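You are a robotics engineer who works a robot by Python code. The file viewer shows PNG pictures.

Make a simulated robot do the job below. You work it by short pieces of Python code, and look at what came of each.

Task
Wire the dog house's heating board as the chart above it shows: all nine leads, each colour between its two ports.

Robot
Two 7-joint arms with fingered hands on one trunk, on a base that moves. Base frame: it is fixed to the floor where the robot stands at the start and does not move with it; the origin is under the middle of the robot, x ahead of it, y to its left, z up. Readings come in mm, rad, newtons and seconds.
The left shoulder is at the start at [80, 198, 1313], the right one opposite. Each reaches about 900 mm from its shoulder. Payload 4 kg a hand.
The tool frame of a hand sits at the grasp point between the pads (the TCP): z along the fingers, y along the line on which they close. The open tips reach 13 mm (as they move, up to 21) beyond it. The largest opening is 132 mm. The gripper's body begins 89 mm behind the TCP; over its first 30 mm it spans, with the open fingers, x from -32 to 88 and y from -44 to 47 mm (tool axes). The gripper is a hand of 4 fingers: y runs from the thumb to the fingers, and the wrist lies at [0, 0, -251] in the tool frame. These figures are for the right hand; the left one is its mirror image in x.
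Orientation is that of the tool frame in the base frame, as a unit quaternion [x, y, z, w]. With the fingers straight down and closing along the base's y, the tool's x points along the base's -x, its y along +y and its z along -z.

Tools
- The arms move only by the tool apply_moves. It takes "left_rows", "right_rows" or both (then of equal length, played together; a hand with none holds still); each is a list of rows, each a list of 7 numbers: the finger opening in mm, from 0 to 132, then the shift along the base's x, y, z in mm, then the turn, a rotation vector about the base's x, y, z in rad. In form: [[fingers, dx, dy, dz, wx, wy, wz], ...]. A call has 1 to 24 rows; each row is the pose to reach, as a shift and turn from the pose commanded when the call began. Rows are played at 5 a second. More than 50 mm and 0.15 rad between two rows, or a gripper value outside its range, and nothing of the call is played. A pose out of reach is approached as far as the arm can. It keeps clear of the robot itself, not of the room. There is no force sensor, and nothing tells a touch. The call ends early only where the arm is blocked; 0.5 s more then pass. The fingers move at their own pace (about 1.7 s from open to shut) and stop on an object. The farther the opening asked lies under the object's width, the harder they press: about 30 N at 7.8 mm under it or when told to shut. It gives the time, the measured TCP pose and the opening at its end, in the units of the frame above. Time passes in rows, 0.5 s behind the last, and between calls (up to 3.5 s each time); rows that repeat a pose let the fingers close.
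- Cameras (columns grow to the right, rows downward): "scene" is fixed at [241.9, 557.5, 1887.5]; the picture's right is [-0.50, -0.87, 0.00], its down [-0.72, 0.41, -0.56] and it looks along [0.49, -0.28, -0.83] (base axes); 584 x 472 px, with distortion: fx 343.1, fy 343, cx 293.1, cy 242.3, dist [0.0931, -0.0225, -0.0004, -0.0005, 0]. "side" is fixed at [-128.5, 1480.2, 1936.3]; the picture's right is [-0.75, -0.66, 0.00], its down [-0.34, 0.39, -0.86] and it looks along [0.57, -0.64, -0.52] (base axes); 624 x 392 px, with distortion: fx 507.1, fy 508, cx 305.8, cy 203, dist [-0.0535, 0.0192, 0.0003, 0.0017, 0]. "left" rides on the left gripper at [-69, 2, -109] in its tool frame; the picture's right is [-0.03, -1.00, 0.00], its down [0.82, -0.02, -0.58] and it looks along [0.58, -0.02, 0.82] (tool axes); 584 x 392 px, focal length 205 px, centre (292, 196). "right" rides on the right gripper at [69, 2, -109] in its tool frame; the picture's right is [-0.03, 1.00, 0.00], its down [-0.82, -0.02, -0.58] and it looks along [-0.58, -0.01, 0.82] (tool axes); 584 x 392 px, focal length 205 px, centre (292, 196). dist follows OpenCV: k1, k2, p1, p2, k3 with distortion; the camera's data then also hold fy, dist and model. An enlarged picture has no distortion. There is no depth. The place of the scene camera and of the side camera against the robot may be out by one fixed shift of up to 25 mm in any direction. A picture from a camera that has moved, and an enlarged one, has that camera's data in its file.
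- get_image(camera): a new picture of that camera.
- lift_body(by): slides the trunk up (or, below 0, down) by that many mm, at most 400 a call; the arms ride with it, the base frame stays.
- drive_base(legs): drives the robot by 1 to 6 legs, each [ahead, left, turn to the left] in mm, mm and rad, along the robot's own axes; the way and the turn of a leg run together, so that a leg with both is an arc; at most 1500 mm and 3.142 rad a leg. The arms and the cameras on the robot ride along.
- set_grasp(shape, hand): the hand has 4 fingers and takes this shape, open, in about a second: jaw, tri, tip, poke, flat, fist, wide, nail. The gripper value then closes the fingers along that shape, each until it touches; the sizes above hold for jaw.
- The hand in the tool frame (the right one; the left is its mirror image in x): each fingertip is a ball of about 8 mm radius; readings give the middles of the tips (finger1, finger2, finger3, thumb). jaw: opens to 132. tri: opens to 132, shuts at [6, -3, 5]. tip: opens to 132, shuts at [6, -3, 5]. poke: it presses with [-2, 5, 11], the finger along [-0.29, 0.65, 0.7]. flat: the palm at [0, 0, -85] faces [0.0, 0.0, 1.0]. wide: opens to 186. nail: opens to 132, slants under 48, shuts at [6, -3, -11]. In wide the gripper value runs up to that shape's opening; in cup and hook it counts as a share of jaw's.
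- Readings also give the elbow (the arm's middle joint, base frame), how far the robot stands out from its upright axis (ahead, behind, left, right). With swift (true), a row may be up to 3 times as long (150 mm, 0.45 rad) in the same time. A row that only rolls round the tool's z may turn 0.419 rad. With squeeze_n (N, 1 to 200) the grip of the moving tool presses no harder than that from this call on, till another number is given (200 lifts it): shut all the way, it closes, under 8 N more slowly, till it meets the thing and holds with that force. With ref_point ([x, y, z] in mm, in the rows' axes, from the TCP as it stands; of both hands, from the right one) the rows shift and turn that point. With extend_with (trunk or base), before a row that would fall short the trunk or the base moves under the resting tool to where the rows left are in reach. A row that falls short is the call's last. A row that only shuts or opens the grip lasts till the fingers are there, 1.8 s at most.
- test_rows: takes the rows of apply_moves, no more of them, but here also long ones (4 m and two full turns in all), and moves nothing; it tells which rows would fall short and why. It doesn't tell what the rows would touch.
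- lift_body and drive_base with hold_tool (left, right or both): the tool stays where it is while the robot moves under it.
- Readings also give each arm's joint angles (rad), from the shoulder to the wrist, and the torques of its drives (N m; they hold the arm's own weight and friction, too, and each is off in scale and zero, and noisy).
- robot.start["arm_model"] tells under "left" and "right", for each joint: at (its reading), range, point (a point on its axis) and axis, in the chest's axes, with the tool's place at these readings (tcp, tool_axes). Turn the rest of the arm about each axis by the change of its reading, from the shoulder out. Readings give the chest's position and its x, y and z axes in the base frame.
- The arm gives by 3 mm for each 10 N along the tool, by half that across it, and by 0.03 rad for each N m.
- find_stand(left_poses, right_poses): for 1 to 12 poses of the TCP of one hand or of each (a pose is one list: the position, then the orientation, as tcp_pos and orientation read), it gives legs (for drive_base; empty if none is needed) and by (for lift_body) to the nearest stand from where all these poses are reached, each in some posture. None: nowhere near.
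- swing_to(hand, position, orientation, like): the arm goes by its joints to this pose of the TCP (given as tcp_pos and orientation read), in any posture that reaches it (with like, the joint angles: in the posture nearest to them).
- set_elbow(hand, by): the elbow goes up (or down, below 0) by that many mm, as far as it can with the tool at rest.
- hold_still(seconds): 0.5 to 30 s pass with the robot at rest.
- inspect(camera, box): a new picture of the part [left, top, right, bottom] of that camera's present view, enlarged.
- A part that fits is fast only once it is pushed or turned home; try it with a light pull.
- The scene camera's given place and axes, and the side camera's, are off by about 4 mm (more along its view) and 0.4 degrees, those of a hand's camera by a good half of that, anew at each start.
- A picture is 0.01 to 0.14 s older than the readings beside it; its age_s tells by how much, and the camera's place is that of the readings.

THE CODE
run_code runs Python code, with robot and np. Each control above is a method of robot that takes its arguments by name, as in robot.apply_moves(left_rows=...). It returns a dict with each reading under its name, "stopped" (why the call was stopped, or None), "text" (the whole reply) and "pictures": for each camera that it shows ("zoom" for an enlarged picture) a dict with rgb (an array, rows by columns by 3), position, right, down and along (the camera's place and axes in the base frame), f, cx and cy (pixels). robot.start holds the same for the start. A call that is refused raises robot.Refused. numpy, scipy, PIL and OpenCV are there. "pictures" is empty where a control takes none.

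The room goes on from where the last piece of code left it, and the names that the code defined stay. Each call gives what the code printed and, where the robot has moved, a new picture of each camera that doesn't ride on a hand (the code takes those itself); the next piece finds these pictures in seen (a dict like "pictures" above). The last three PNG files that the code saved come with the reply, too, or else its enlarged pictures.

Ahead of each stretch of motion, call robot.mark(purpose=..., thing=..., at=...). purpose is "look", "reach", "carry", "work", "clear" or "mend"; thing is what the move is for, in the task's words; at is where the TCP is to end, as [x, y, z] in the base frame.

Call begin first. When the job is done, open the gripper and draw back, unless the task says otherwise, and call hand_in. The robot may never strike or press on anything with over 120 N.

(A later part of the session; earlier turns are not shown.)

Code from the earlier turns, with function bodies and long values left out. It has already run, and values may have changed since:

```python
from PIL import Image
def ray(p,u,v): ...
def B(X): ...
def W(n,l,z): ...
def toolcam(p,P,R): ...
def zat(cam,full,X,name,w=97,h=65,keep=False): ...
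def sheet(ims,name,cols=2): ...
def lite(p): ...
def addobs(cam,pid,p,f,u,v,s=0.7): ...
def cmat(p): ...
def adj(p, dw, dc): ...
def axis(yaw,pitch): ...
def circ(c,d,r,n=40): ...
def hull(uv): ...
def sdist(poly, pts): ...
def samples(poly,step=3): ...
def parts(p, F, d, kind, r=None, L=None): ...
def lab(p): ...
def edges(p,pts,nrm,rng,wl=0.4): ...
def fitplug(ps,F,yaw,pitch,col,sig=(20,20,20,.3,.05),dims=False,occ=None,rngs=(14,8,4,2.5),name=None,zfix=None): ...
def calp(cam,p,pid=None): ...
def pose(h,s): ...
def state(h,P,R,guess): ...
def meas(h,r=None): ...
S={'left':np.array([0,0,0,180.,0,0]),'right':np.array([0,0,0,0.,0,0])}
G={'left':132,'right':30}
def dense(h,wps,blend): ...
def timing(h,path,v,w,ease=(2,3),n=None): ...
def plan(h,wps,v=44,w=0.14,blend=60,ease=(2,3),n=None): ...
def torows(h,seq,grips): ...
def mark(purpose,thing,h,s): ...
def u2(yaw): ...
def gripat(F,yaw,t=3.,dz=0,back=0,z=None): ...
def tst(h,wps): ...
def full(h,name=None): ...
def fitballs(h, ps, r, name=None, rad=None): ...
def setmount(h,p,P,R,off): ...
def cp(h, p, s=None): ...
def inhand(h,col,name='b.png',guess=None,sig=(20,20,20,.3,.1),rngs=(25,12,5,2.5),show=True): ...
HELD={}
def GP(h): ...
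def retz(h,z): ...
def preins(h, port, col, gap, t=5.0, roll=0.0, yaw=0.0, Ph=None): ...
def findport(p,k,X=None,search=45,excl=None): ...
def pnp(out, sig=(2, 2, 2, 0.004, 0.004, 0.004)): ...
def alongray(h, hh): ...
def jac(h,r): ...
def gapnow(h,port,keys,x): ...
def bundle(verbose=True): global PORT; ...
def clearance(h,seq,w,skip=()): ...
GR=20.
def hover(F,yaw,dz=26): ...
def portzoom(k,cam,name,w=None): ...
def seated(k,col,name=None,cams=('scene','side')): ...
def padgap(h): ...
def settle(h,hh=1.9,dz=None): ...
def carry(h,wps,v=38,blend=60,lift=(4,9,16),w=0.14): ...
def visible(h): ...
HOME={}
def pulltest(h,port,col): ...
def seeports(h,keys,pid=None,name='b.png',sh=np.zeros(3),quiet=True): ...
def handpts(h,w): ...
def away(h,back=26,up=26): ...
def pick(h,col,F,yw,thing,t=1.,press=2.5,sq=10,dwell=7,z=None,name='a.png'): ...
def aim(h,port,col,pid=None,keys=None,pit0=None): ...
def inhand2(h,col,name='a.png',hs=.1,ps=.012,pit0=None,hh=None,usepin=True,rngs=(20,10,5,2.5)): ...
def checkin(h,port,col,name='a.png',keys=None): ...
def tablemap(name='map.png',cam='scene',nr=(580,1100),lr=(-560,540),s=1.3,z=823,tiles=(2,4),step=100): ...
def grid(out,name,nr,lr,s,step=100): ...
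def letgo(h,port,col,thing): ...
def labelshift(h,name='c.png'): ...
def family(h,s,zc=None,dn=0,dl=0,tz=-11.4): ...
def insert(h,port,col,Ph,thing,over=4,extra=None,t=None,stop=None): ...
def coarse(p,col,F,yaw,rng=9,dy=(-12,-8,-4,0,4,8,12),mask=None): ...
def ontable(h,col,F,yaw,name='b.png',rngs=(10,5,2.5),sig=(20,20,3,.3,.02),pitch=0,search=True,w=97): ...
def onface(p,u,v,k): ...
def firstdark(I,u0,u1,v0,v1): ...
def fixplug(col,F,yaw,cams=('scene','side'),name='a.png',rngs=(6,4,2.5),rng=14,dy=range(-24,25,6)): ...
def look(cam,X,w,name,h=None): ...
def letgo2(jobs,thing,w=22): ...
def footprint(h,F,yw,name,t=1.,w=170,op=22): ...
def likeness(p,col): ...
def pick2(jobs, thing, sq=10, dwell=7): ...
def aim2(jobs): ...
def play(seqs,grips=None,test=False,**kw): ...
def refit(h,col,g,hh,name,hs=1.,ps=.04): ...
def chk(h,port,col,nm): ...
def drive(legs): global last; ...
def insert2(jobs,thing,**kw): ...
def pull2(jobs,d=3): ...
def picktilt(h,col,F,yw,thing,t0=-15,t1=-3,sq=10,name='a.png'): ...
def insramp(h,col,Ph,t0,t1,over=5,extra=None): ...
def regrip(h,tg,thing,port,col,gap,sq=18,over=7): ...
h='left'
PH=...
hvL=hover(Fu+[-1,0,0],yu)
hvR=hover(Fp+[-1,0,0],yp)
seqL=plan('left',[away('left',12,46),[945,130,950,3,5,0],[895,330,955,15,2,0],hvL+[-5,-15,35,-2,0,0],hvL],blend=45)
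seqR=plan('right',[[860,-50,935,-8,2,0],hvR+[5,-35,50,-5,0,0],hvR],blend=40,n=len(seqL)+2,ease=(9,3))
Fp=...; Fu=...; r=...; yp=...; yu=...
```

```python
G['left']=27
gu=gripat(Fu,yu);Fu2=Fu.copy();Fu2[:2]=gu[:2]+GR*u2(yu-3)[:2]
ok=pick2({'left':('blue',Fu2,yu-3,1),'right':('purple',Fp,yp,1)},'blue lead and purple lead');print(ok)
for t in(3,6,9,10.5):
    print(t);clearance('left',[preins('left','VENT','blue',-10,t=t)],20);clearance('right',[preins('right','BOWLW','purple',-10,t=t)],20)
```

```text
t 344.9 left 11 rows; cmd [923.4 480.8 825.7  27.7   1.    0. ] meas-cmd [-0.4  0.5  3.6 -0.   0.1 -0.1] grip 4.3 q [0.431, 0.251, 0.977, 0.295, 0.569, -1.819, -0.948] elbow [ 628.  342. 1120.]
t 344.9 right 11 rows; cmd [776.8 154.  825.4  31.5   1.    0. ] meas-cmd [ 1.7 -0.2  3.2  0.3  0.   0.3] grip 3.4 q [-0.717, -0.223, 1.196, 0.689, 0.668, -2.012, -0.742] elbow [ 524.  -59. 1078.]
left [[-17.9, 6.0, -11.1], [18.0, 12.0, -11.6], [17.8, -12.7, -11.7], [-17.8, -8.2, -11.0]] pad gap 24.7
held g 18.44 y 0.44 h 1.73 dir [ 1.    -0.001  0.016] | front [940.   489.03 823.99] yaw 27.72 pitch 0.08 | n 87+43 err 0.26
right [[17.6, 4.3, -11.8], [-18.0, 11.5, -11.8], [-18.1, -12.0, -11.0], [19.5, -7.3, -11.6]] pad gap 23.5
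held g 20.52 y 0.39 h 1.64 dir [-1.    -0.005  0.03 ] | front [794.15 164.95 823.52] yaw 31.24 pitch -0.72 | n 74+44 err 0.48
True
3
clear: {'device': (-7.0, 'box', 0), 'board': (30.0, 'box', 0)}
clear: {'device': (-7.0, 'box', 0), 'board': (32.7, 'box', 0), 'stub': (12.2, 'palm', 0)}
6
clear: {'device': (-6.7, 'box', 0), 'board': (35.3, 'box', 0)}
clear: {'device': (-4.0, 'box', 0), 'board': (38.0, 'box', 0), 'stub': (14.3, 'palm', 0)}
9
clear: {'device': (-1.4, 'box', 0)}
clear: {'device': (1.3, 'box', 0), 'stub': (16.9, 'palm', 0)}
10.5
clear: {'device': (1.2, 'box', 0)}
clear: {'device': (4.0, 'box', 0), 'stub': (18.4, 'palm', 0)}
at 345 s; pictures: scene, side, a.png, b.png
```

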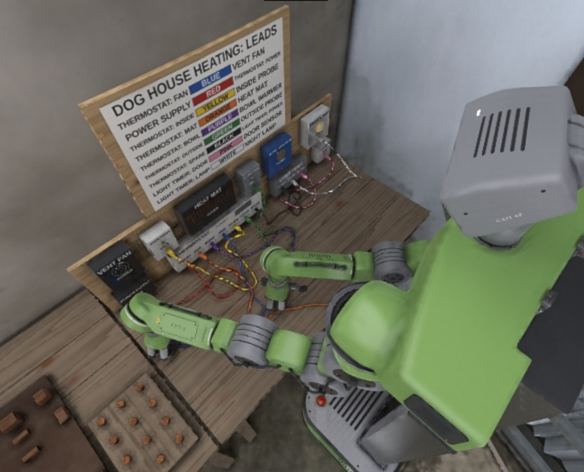

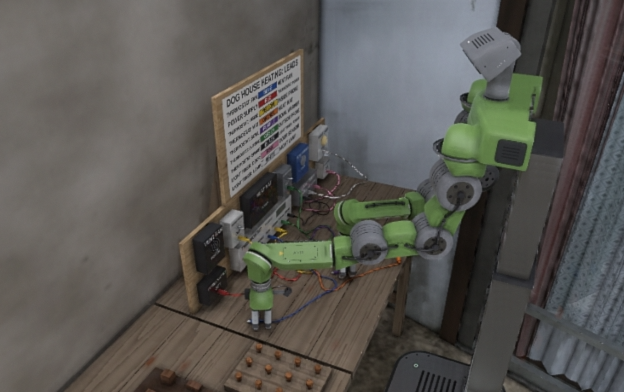

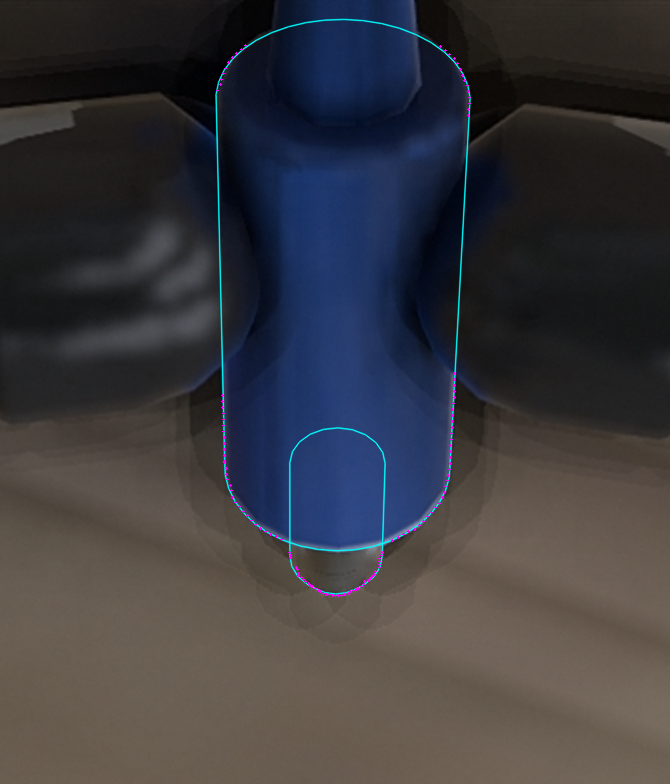

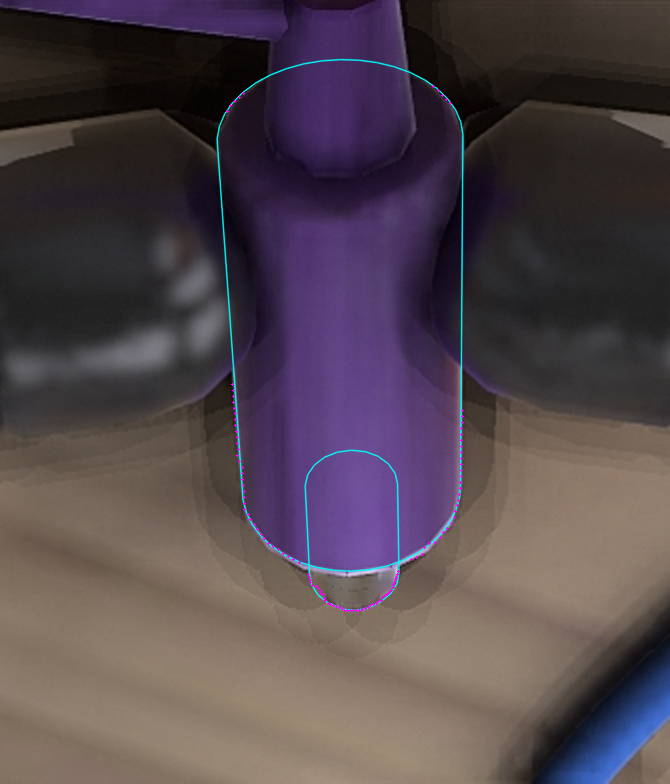

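```python
piL=preins('left','VENT','blue',15,t=7);piR=preins('right','BOWLW','purple',15,t=5.5)
seqR=carry('right',[[815,85,905,22,2,0],[895,-120,965,4,4,0],[985,-198,984,0,5,0],piR],blend=[40,60,30],v=43)
seqL=carry('left',[[935,462,925,15,3,0],[990,441,984,2,6,0],piL],blend=[40,30],v=26)
sh=W(433,-139,1329);print(len(seqL),len(seqR),min(int(np.linalg.norm(pose('right',s)[0]-251*pose('right',s)[1][:,2]-sh)) for s in seqR));clearance('left',seqL,6);clearance('right',seqR,6)
mark('carry','blue lead and purple lead','right',piR)
r=play({'left':seqL,'right':seqR});print('L',padgap('left'),'R',padgap('right'))
def aim3(h,port,col,pid,nm):
    inhand2(h,col,None,hs=.5,ps=.06,pit0=HELD[h][1][2]);inhand2(h,col,nm,hs=1.,hh=2.2,ps=.06,pit0=HELD[h][1][2],rngs=(5,3,2));full(h,'hand_%s.png'%h)
    o=seeports(h,visible(h),pid,name=None);T=pnp(o);Ph=T(PORT[port]);p,c=o[port];o_,d=ray(p,*c);Ph=o_+d*((Ph-o_)@d)
    print('port',B(Ph).round(2),'expected',(B(PORT[port])-(meas(h)-S[h])[:3]).round(2));return Ph
PH={'left':aim3('left','VENT','blue','l12','a.png'),'right':aim3('right','BOWLW','purple','r7','b.png')}
tablemap('map.png','side',nr=(540,1100))
sheet([np.array(Image.open(n)) for n in('hand_left.png','hand_right.png')],'c.png',2);sheet([np.array(Image.open(n)) for n in('a.png','b.png')],'a.png',2)
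```

```text
13 16 436
clear: {'device': (20.1, 'box', 12)}
clear: {'device': (20.2, 'box', 15), 'stub': (31.9, 'box', 15)}
t 349.4 left 16 rows; cmd [1035.2  440.8  983.3    0.     7.     0. ] meas-cmd [ 1.3 -2.6  2.8  0.2 -0.2 -0.1] grip 2.9 q [0.323, 0.67, 0.869, 0.211, 0.7, -1.998, -1.223] elbow [ 695.  339. 1204.]
t 349.4 right 16 rows; cmd [1032.4 -198.4  984.2    0.     5.5    0. ] meas-cmd [ 2.6  2.3 -0.7  0.  -0.2 -0. ] grip 2.4 q [0.099, 0.52, 0.958, 0.353, 0.757, -2.152, -0.92] elbow [ 687. -168. 1182.]
L 24.7 R 23.5
held g 18.24 y 0.35 h 2.14 dir [ 1.    -0.003  0.004] | front [1053.56  440.49  983.36] yaw 0.16 pitch 6.79 | n 87+49 err 0.29
held g 18.35 y 0.35 h 2.32 dir [ 1.    -0.002 -0.   ] | front [1053.69  440.49  983.26] yaw 0.13 pitch 7.01 | n 88+48 err 0.28
ports seen ['VENT'] missed []
pnp shift [-0.84  1.37 -1.34] turn [0.001 0.001 0.001] res px [-0.  0.]
port [1076.75  441.9   983.03] expected [1076.41  442.98  981.68]
held g 20.41 y 0.32 h 1.18 dir [-0.999 -0.006  0.053] | front [1052.92 -198.25  983.9 ] yaw -0.36 pitch 2.47 | n 75+41 err 0.44
held g 20.29 y 0.33 h 1.02 dir [-0.998 -0.006  0.055] | front [1052.79 -198.25  984.  ] yaw -0.37 pitch 2.33 | n 75+41 err 0.37
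ports seen ['BOWLW'] missed []
pnp shift [-0.19 -0.98 -0.24] turn [-0.     0.    -0.001] res px [0. 0.]
port [1076.82 -199.29  984.24] expected [1074.47 -200.51  985.18]
at 349 s; pictures: scene, side, map.png, c.png, a.png
```

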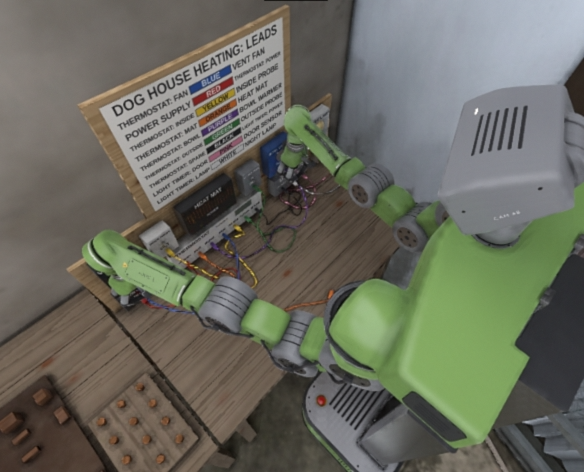

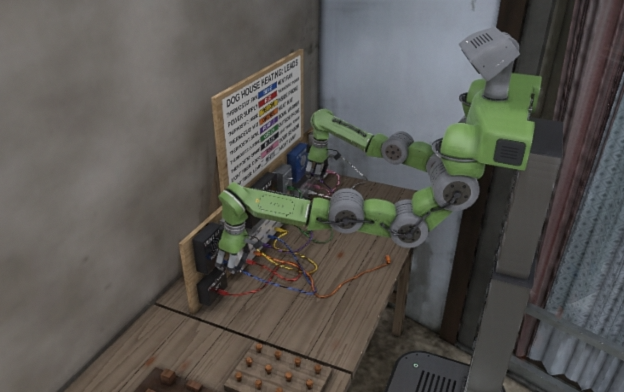

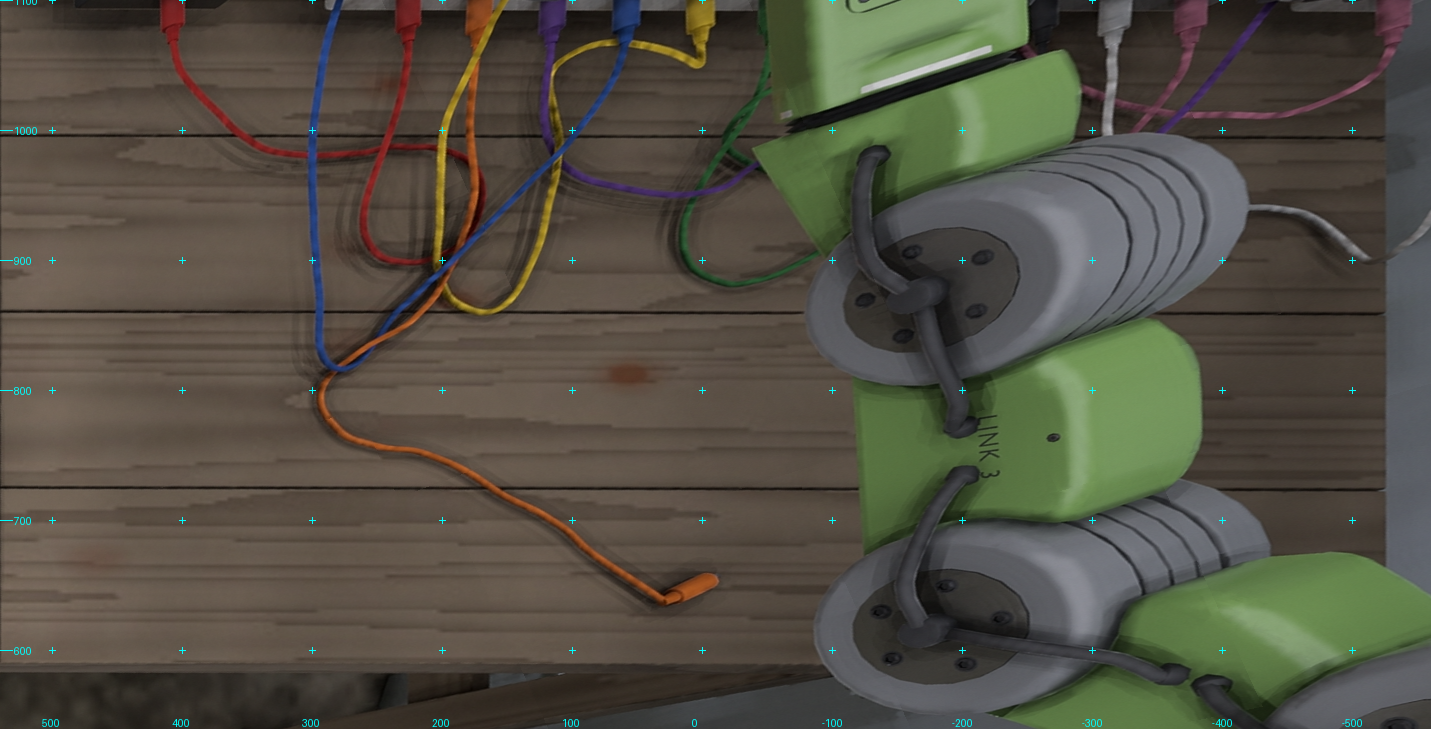

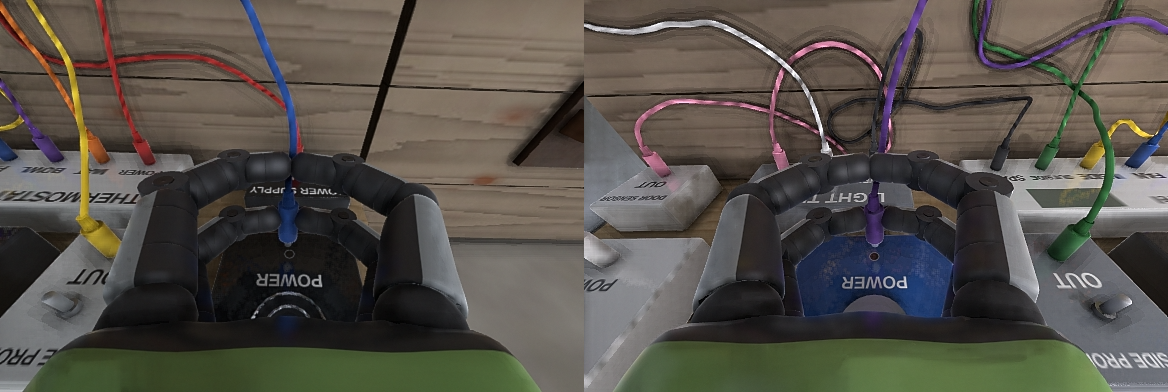

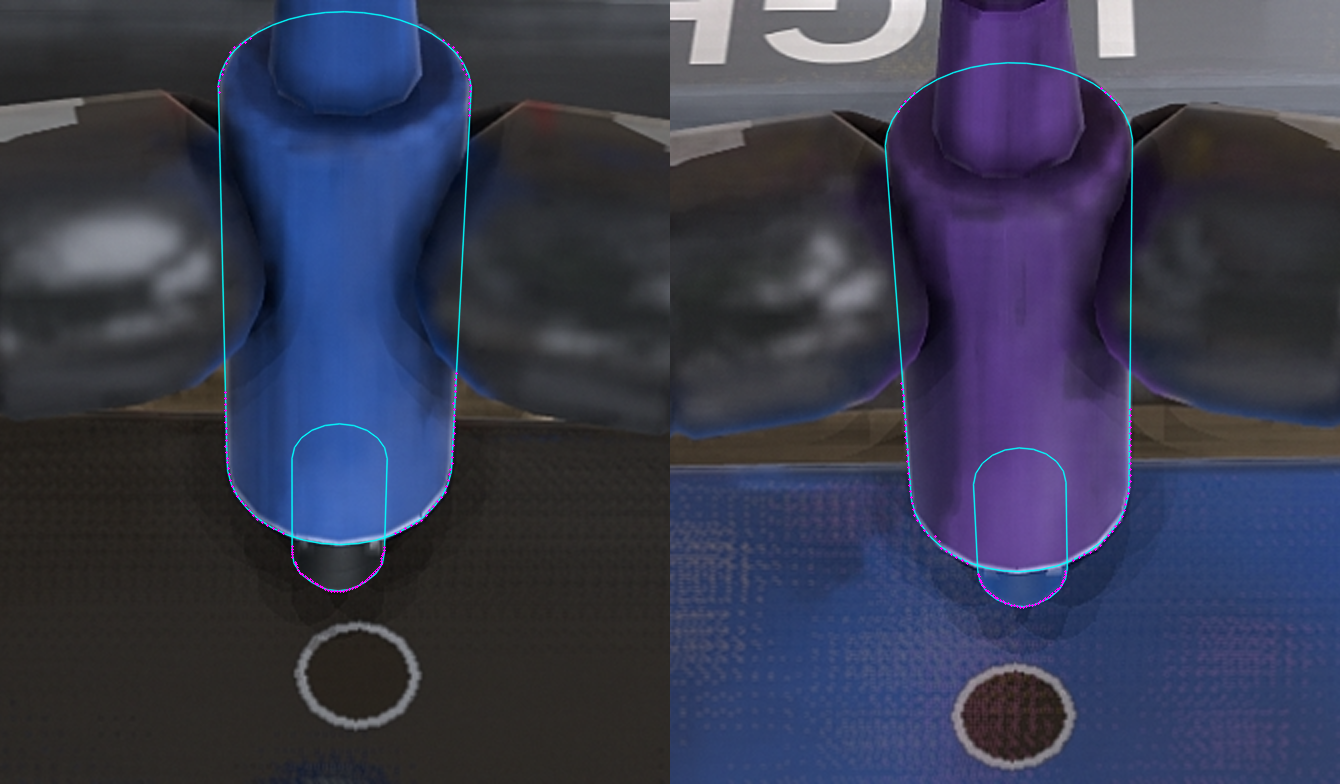

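```python
alongray('right',1.4)
seqL=insramp('left','blue',W(1076.9,441.9,982.7),7,12,over=5.5,extra=2.4);seqR=insramp('right','purple',W(1076.1,-199.3,984.9),5.5,10,over=5.5,extra=1.6)
mark('work','blue lead and purple lead','left',seqL[-1]);r=play({'left':seqL,'right':seqR})
for h,port,col,nm in(('left','VENT','blue','a.png'),('right','BOWLW','purple','b.png')):
    print(h,'short by',round(HOME[h][0]-meas(h)[0],1),padgap(h));Ft,dt=HELD[h];HELD[h]=(Ft-1.2*dt,dt);chk(h,port,col,nm)
```

```text
[[1035.2  440.8  983.3    0.     7.     0. ]
 [1042.5  442.2  982.3   -0.1    6.     0. ]
 [1046.5  442.2  982.1   -0.1    6.5    0. ]
 [1049.5  442.2  981.8   -0.1    7.     0. ]
 [1052.   442.2  981.8   -0.1    7.8    0. ]
 [1053.   442.2  983.8   -0.1    9.     0. ]
 [1053.8  442.2  986.2   -0.1   10.2    0. ]
 [1054.9  442.2  987.4   -0.1   11.4    0. ]
 [1058.1  442.2  987.4   -0.1   12.     0. ]
 [1063.6  442.2  986.6   -0.1   12.     0. ]]
clear: {'device': (4.6, 'box', 3)}
[[1032.4 -198.4  984.2    0.     5.5    0. ]
 [1039.3 -199.6  985.6    0.4    4.5    0. ]
 [1043.3 -199.6  985.4    0.4    5.     0. ]
 [1046.3 -199.6  985.1    0.4    5.5    0. ]
 [1048.8 -199.6  985.     0.4    6.2    0. ]
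 [1049.9 -199.6  986.     0.4    7.3    0. ]
 [1050.9 -199.6  987.2    0.4    8.4    0. ]
 [1051.9 -199.6  987.9    0.4    9.5    0. ]
 [1055.1 -199.6  987.9    0.4   10.     0. ]
 [1060.6 -199.6  987.4    0.4   10.     0. ]]
clear: {'device': (5.0, 'box', 3), 'stub': (22.3, 'palm', 3)}
t 351.7 left 9 rows; cmd [1063.6  442.2  986.6   -0.1   12.     0. ] meas-cmd [-3.8 -0.2  1.6 -0.1 -0.   0.1] grip 2.7 q [0.325, 0.73, 0.759, 0.253, 0.665, -1.876, -1.297] elbow [ 702.  342. 1204.]
t 351.7 right 9 rows; cmd [1060.6 -199.6  987.4    0.4   10.     0. ] meas-cmd [-3.5  0.3  0.3  0.3 -0.   0. ] grip 2.4 q [0.105, 0.578, 0.857, 0.393, 0.7, -2.028, -1.007] elbow [ 699. -168. 1179.]
left short by -1.7 22.6
held g 15.68 y 0.98 h 2.44 dir [0.977 0.042 0.208] | front [1079.74  440.57  984.24] yaw -2.54 pitch -0.04 | n 62+0 err 0.39
ports seen [] missed []
left torques [-0.98, 28.22, 12.39, 7.54, 0.23, 2.47, 0.01]
right short by -2.0 21.9
held g 18.33 y 0.49 h 1.37 dir [-0.987  0.028  0.161] | front [1079.19 -198.5   986.3 ] yaw 1.97 pitch 0.75 | n 46+0 err 0.43
ports seen [] missed []
right torques [1.03, 29.31, 13.85, 8.99, 0.03, 1.7, 0.17]
at 352 s; pictures: scene, side, a.png, b.png
```

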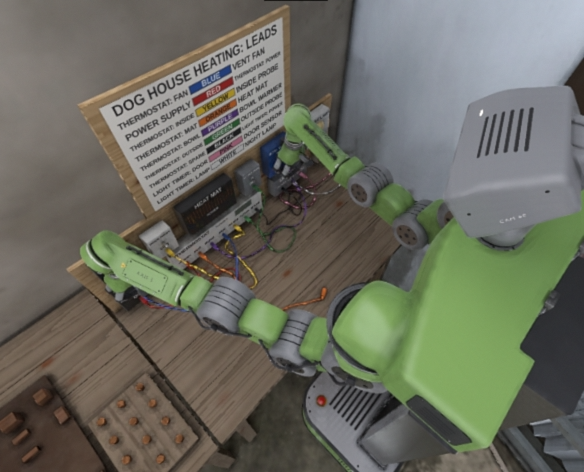

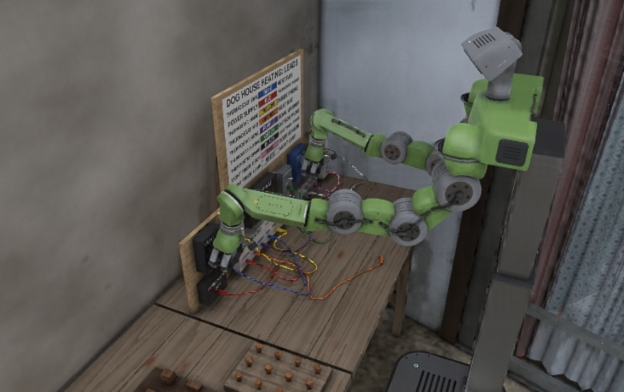

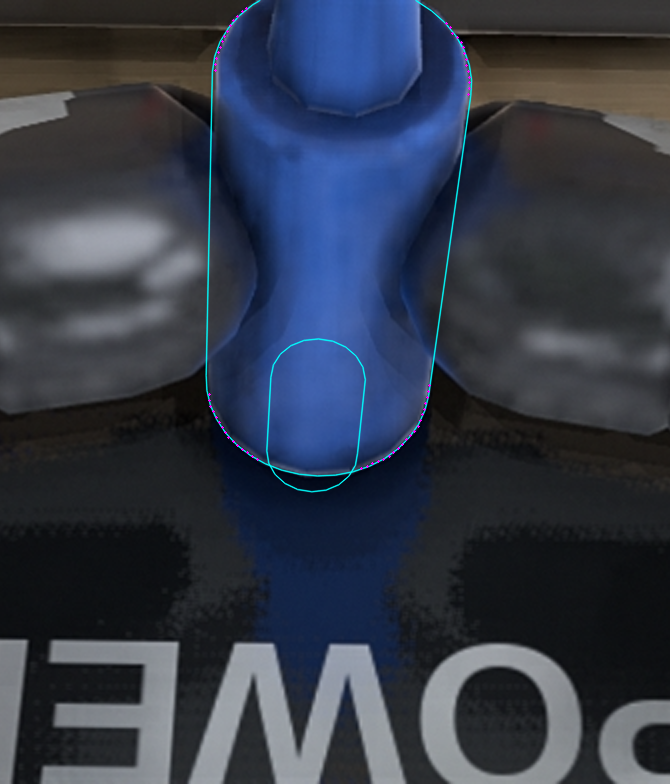

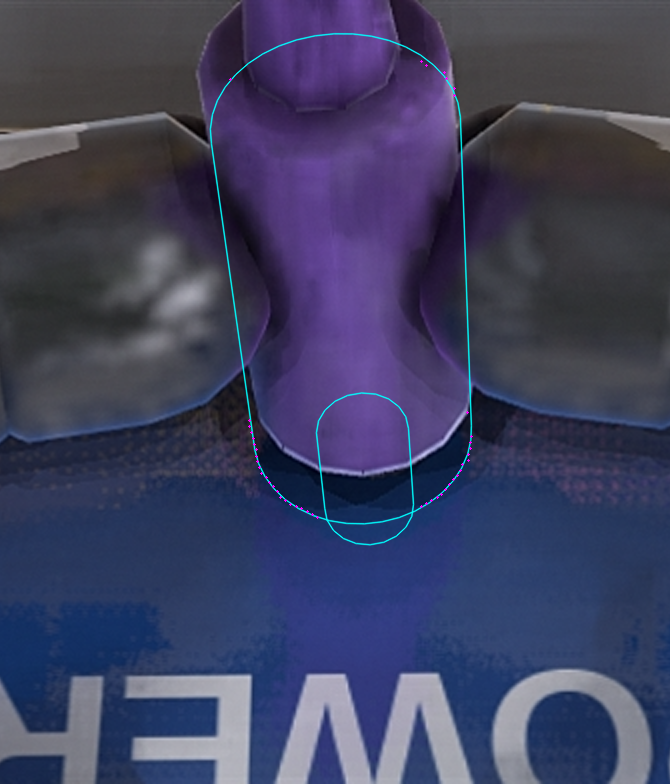

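```python
Fw=refit('right','purple',15,2.5,None,hs=.8,ps=.03)
tg={'left':np.array([1054.6,441.5,982.9,0,11.5,0]),'right':np.array([1051.8,-198.8,985.1,0,10,0])}
un={h:S[h]+[-3.5,0,-1.2,0,0,0] for h in tg};mark('mend','blue lead and purple lead','left',tg['left'])
r=play({h:np.array([un[h],un[h],(un[h]+tg[h])/2,tg[h],tg[h]]+[tg[h]]*7) for h in tg},{h:[19]*5+[0]*7 for h in tg},squeeze_n=18)
for h,col,nm in(('left','blue','a.png'),('right','purple','b.png')): refit(h,col,21,.3,nm,hs=.5);print(padgap(h))
before=[np.array(Image.open(n)) for n in('a.png','b.png')];sheet(before,'c.png',2)
```

```text
held g 15.03 y 0.39 h 2.45 dir [-0.985  0.05   0.168] | front [1076.06 -198.39  985.08] yaw 3.22 pitch 0.33 | n 61+0 err 0.34
t 356.4 left 12 rows; cmd [1054.6  441.5  982.9    0.    11.5    0. ] meas-cmd [ 0.1 -0.5  1.7 -0.2 -0.   0. ] grip 2.7 q [0.328, 0.67, 0.822, 0.265, 0.679, -1.901, -1.283] elbow [ 694.  341. 1195.]
t 356.4 right 12 rows; cmd [1051.8 -198.8  985.1    0.    10.     0. ] meas-cmd [ 1.2  0.4 -1.1  0.1 -0.1  0.2] grip 0.0 q [0.105, 0.517, 0.915, 0.412, 0.712, -2.051, -0.984] elbow [ 686. -171. 1170.]
held g 23.00 y 0.01 h 0.13 dir [0.984 0.04  0.176] | front [1077.61  440.57  983.31] yaw -2.29 pitch 1.33 | n 66+0 err 0.29
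22.6
held g 20.52 y 0.58 h 0.20 dir [-0.985  0.037  0.171] | front [1072.34 -197.45  984.97] yaw 2.15 pitch 0.16 | n 56+0 err 0.34
21.9
at 356 s; pictures: scene, side, a.png, b.png, c.png
```

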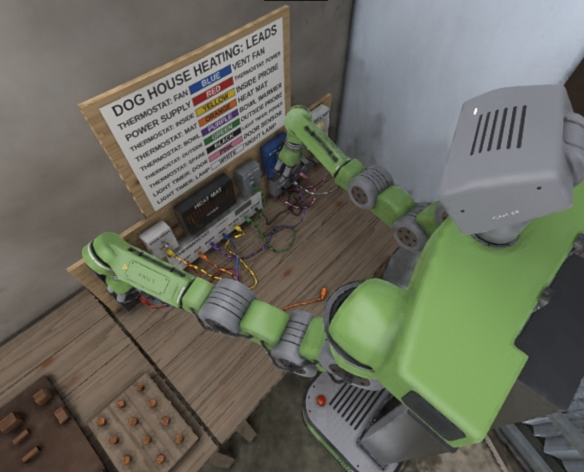

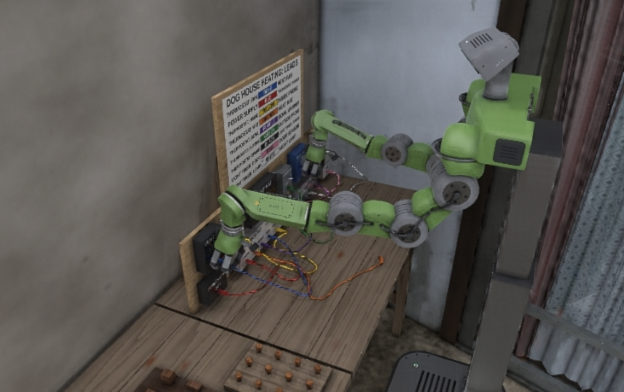

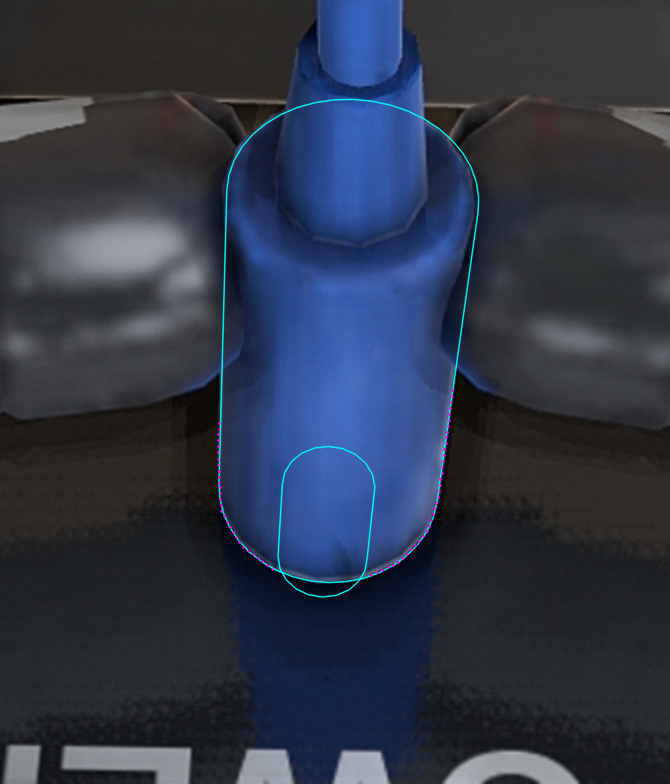

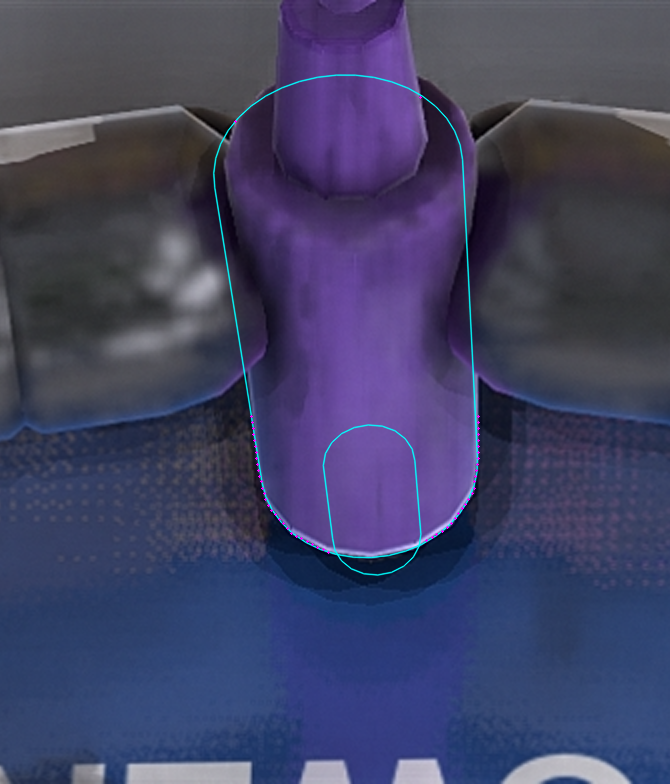

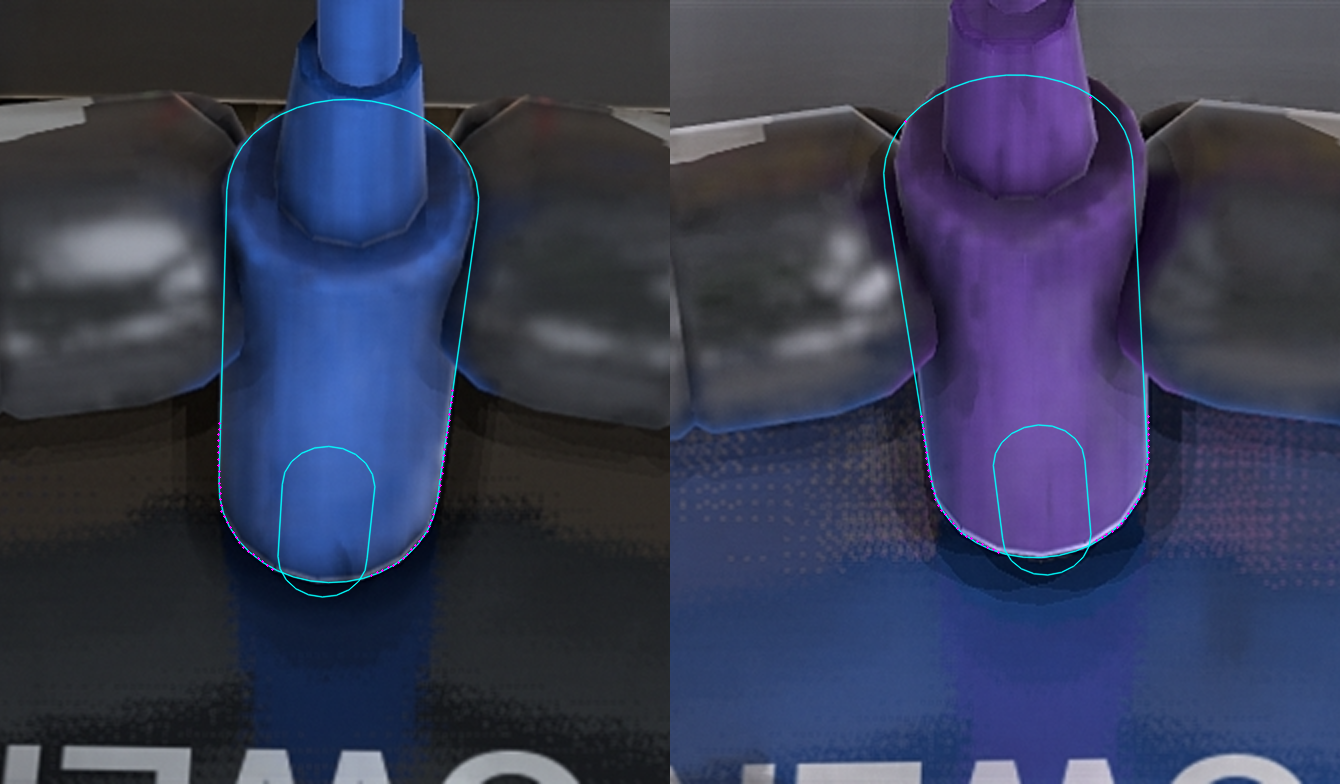

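```python
HOME['left']=S['left']+[.3,0,0,0,0,0];HOME['right']=S['right']+[3.8,.3,0,0,0,0]
mark('work','blue lead and purple lead','right',HOME['right']);m0={h:meas(h) for h in S}
r=play({h:np.array([HOME[h],HOME[h]+[4,0,-.3,0,0,0],HOME[h]+[7,0,-.6,0,0,0]]) for h in S})
for h,port,col,nm in(('left','VENT','blue','a.png'),('right','BOWLW','purple','b.png')):
    print(h,'moved',(meas(h)-m0[h]).round(1));chk(h,port,col,nm)
```

```text
t 357.3 left 3 rows; cmd [1061.9  441.5  982.3    0.    11.5    0. ] meas-cmd [-5.3  0.   0.8 -0.3 -0.1  0. ] grip 2.7 q [0.325, 0.719, 0.763, 0.253, 0.663, -1.878, -1.295] elbow [ 700.  343. 1200.]
t 357.3 right 3 rows; cmd [1062.6 -198.5  984.5    0.    10.     0. ] meas-cmd [-4.  -1.1 -0.2  0.2 -0.1  0.1] grip 0.0 q [0.103, 0.579, 0.85, 0.389, 0.691, -2.019, -1.002] elbow [ 698. -167. 1178.]
left moved [ 1.9  0.5 -1.4 -0.1 -0.1  0. ]
held g 22.59 y 0.08 h -0.01 dir [0.983 0.065 0.17 ] | front [1084.43  439.96  982.98] yaw -3.72 pitch 1.70 | n 61+0 err 0.26
ports seen [] missed []
left torques [-0.51, 28.71, 11.95, 7.66, 0.21, 2.55, 0.0]
right moved [ 5.6 -1.2  0.3  0.1 -0.  -0.1]
held g 20.04 y 0.29 h 0.14 dir [-0.983  0.064  0.174] | front [1082.63 -196.92  984.35] yaw 3.69 pitch -0.03 | n 55+0 err 0.48
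ports seen [] missed []
right torques [0.34, 30.64, 13.9, 8.8, 0.02, 1.45, 0.19]
at 357 s; pictures: scene, side, a.png, b.png
```

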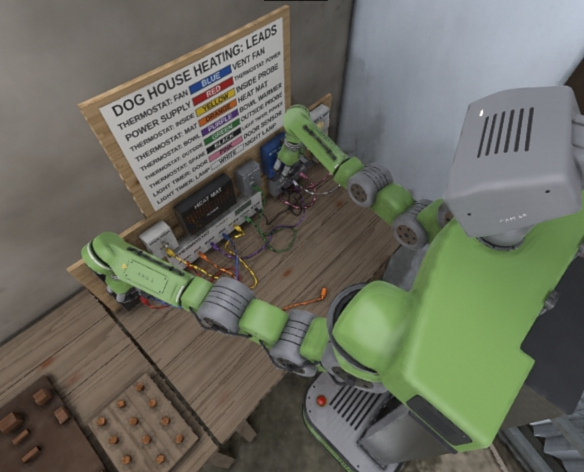

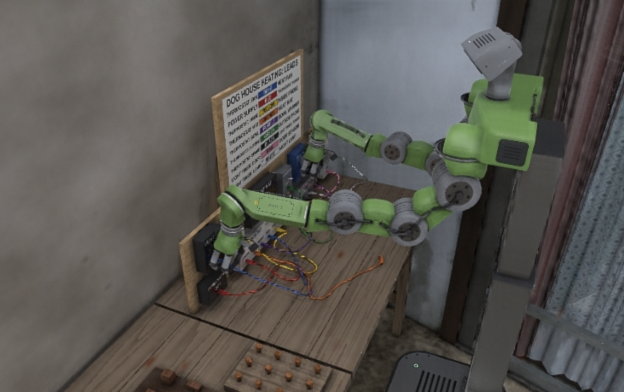

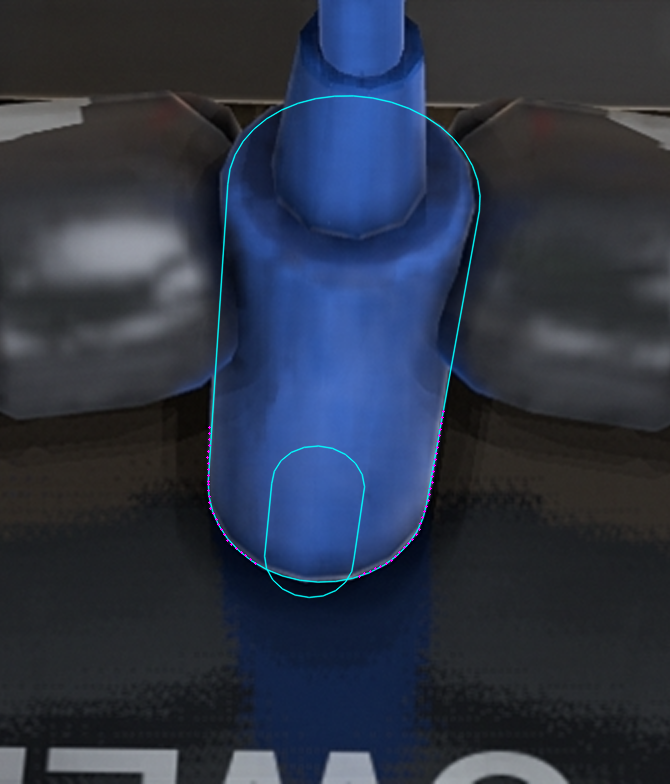

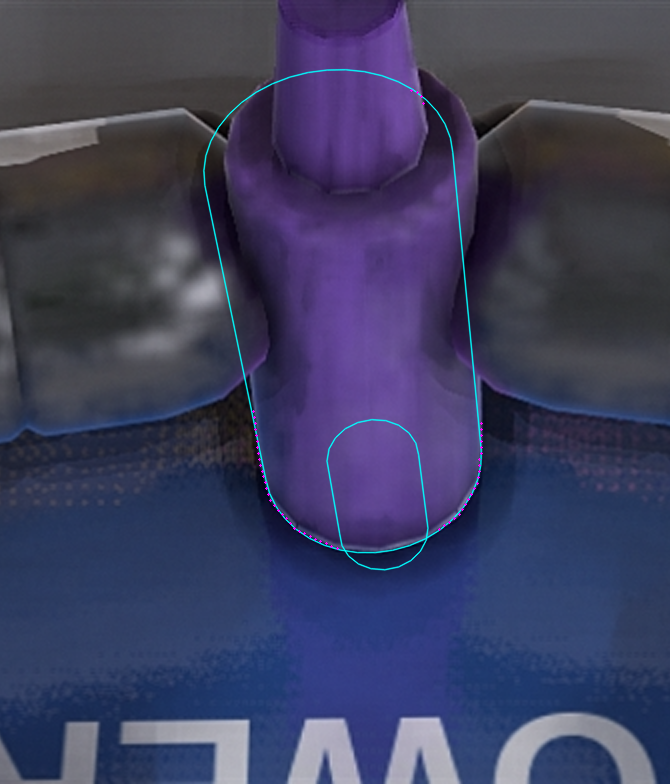

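```python
HOME['left']=np.array([1055.2,441.2,982.7,0,11.5,0]);HOME['right']=np.array([1057.2,-198.5,984.8,0,10,0])
pull2({'left':('VENT','blue'),'right':('BOWLW','purple')});Image.open('a.png').save('c.png')
tablemap('map.png','side',nr=(540,1100))
```

```text
t 358.1 left 2 rows; cmd [1052.2  441.2  982.7    0.    11.5    0. ] meas-cmd [ 3.  -2.2  0.9 -0.1  0.1 -0.1] grip 2.4 q [0.328, 0.66, 0.836, 0.267, 0.681, -1.904, -1.279] elbow [ 695.  340. 1196.]
t 358.1 right 2 rows; cmd [1054.2 -198.5  984.8    0.    10.     0. ] meas-cmd [ 3.4  0.1 -0.5  0.1  0.   0.2] grip 0.0 q [0.105, 0.532, 0.902, 0.405, 0.707, -2.042, -0.988] elbow [ 690. -170. 1172.]
left hand against home -0.0
held g 22.92 y 0.01 h -0.09 dir [0.983 0.027 0.184] | front [1075.09  440.56  983.15] yaw -1.57 pitch 0.92 | n 62+0 err 0.27
ports seen [] missed []
left torques [0.21, 23.28, 10.67, 5.5, -0.05, -0.82, 0.02]
right hand against home 0.4
held g 20.59 y 0.51 h 0.05 dir [-0.986  0.038  0.164] | front [1074.78 -197.21  984.95] yaw 2.16 pitch 0.57 | n 56+0 err 0.34
ports seen [] missed []
right torques [1.42, 23.4, 12.03, 6.78, 0.11, -0.32, 0.24]
at 358 s; pictures: scene, side, a.png, c.png, map.png
```

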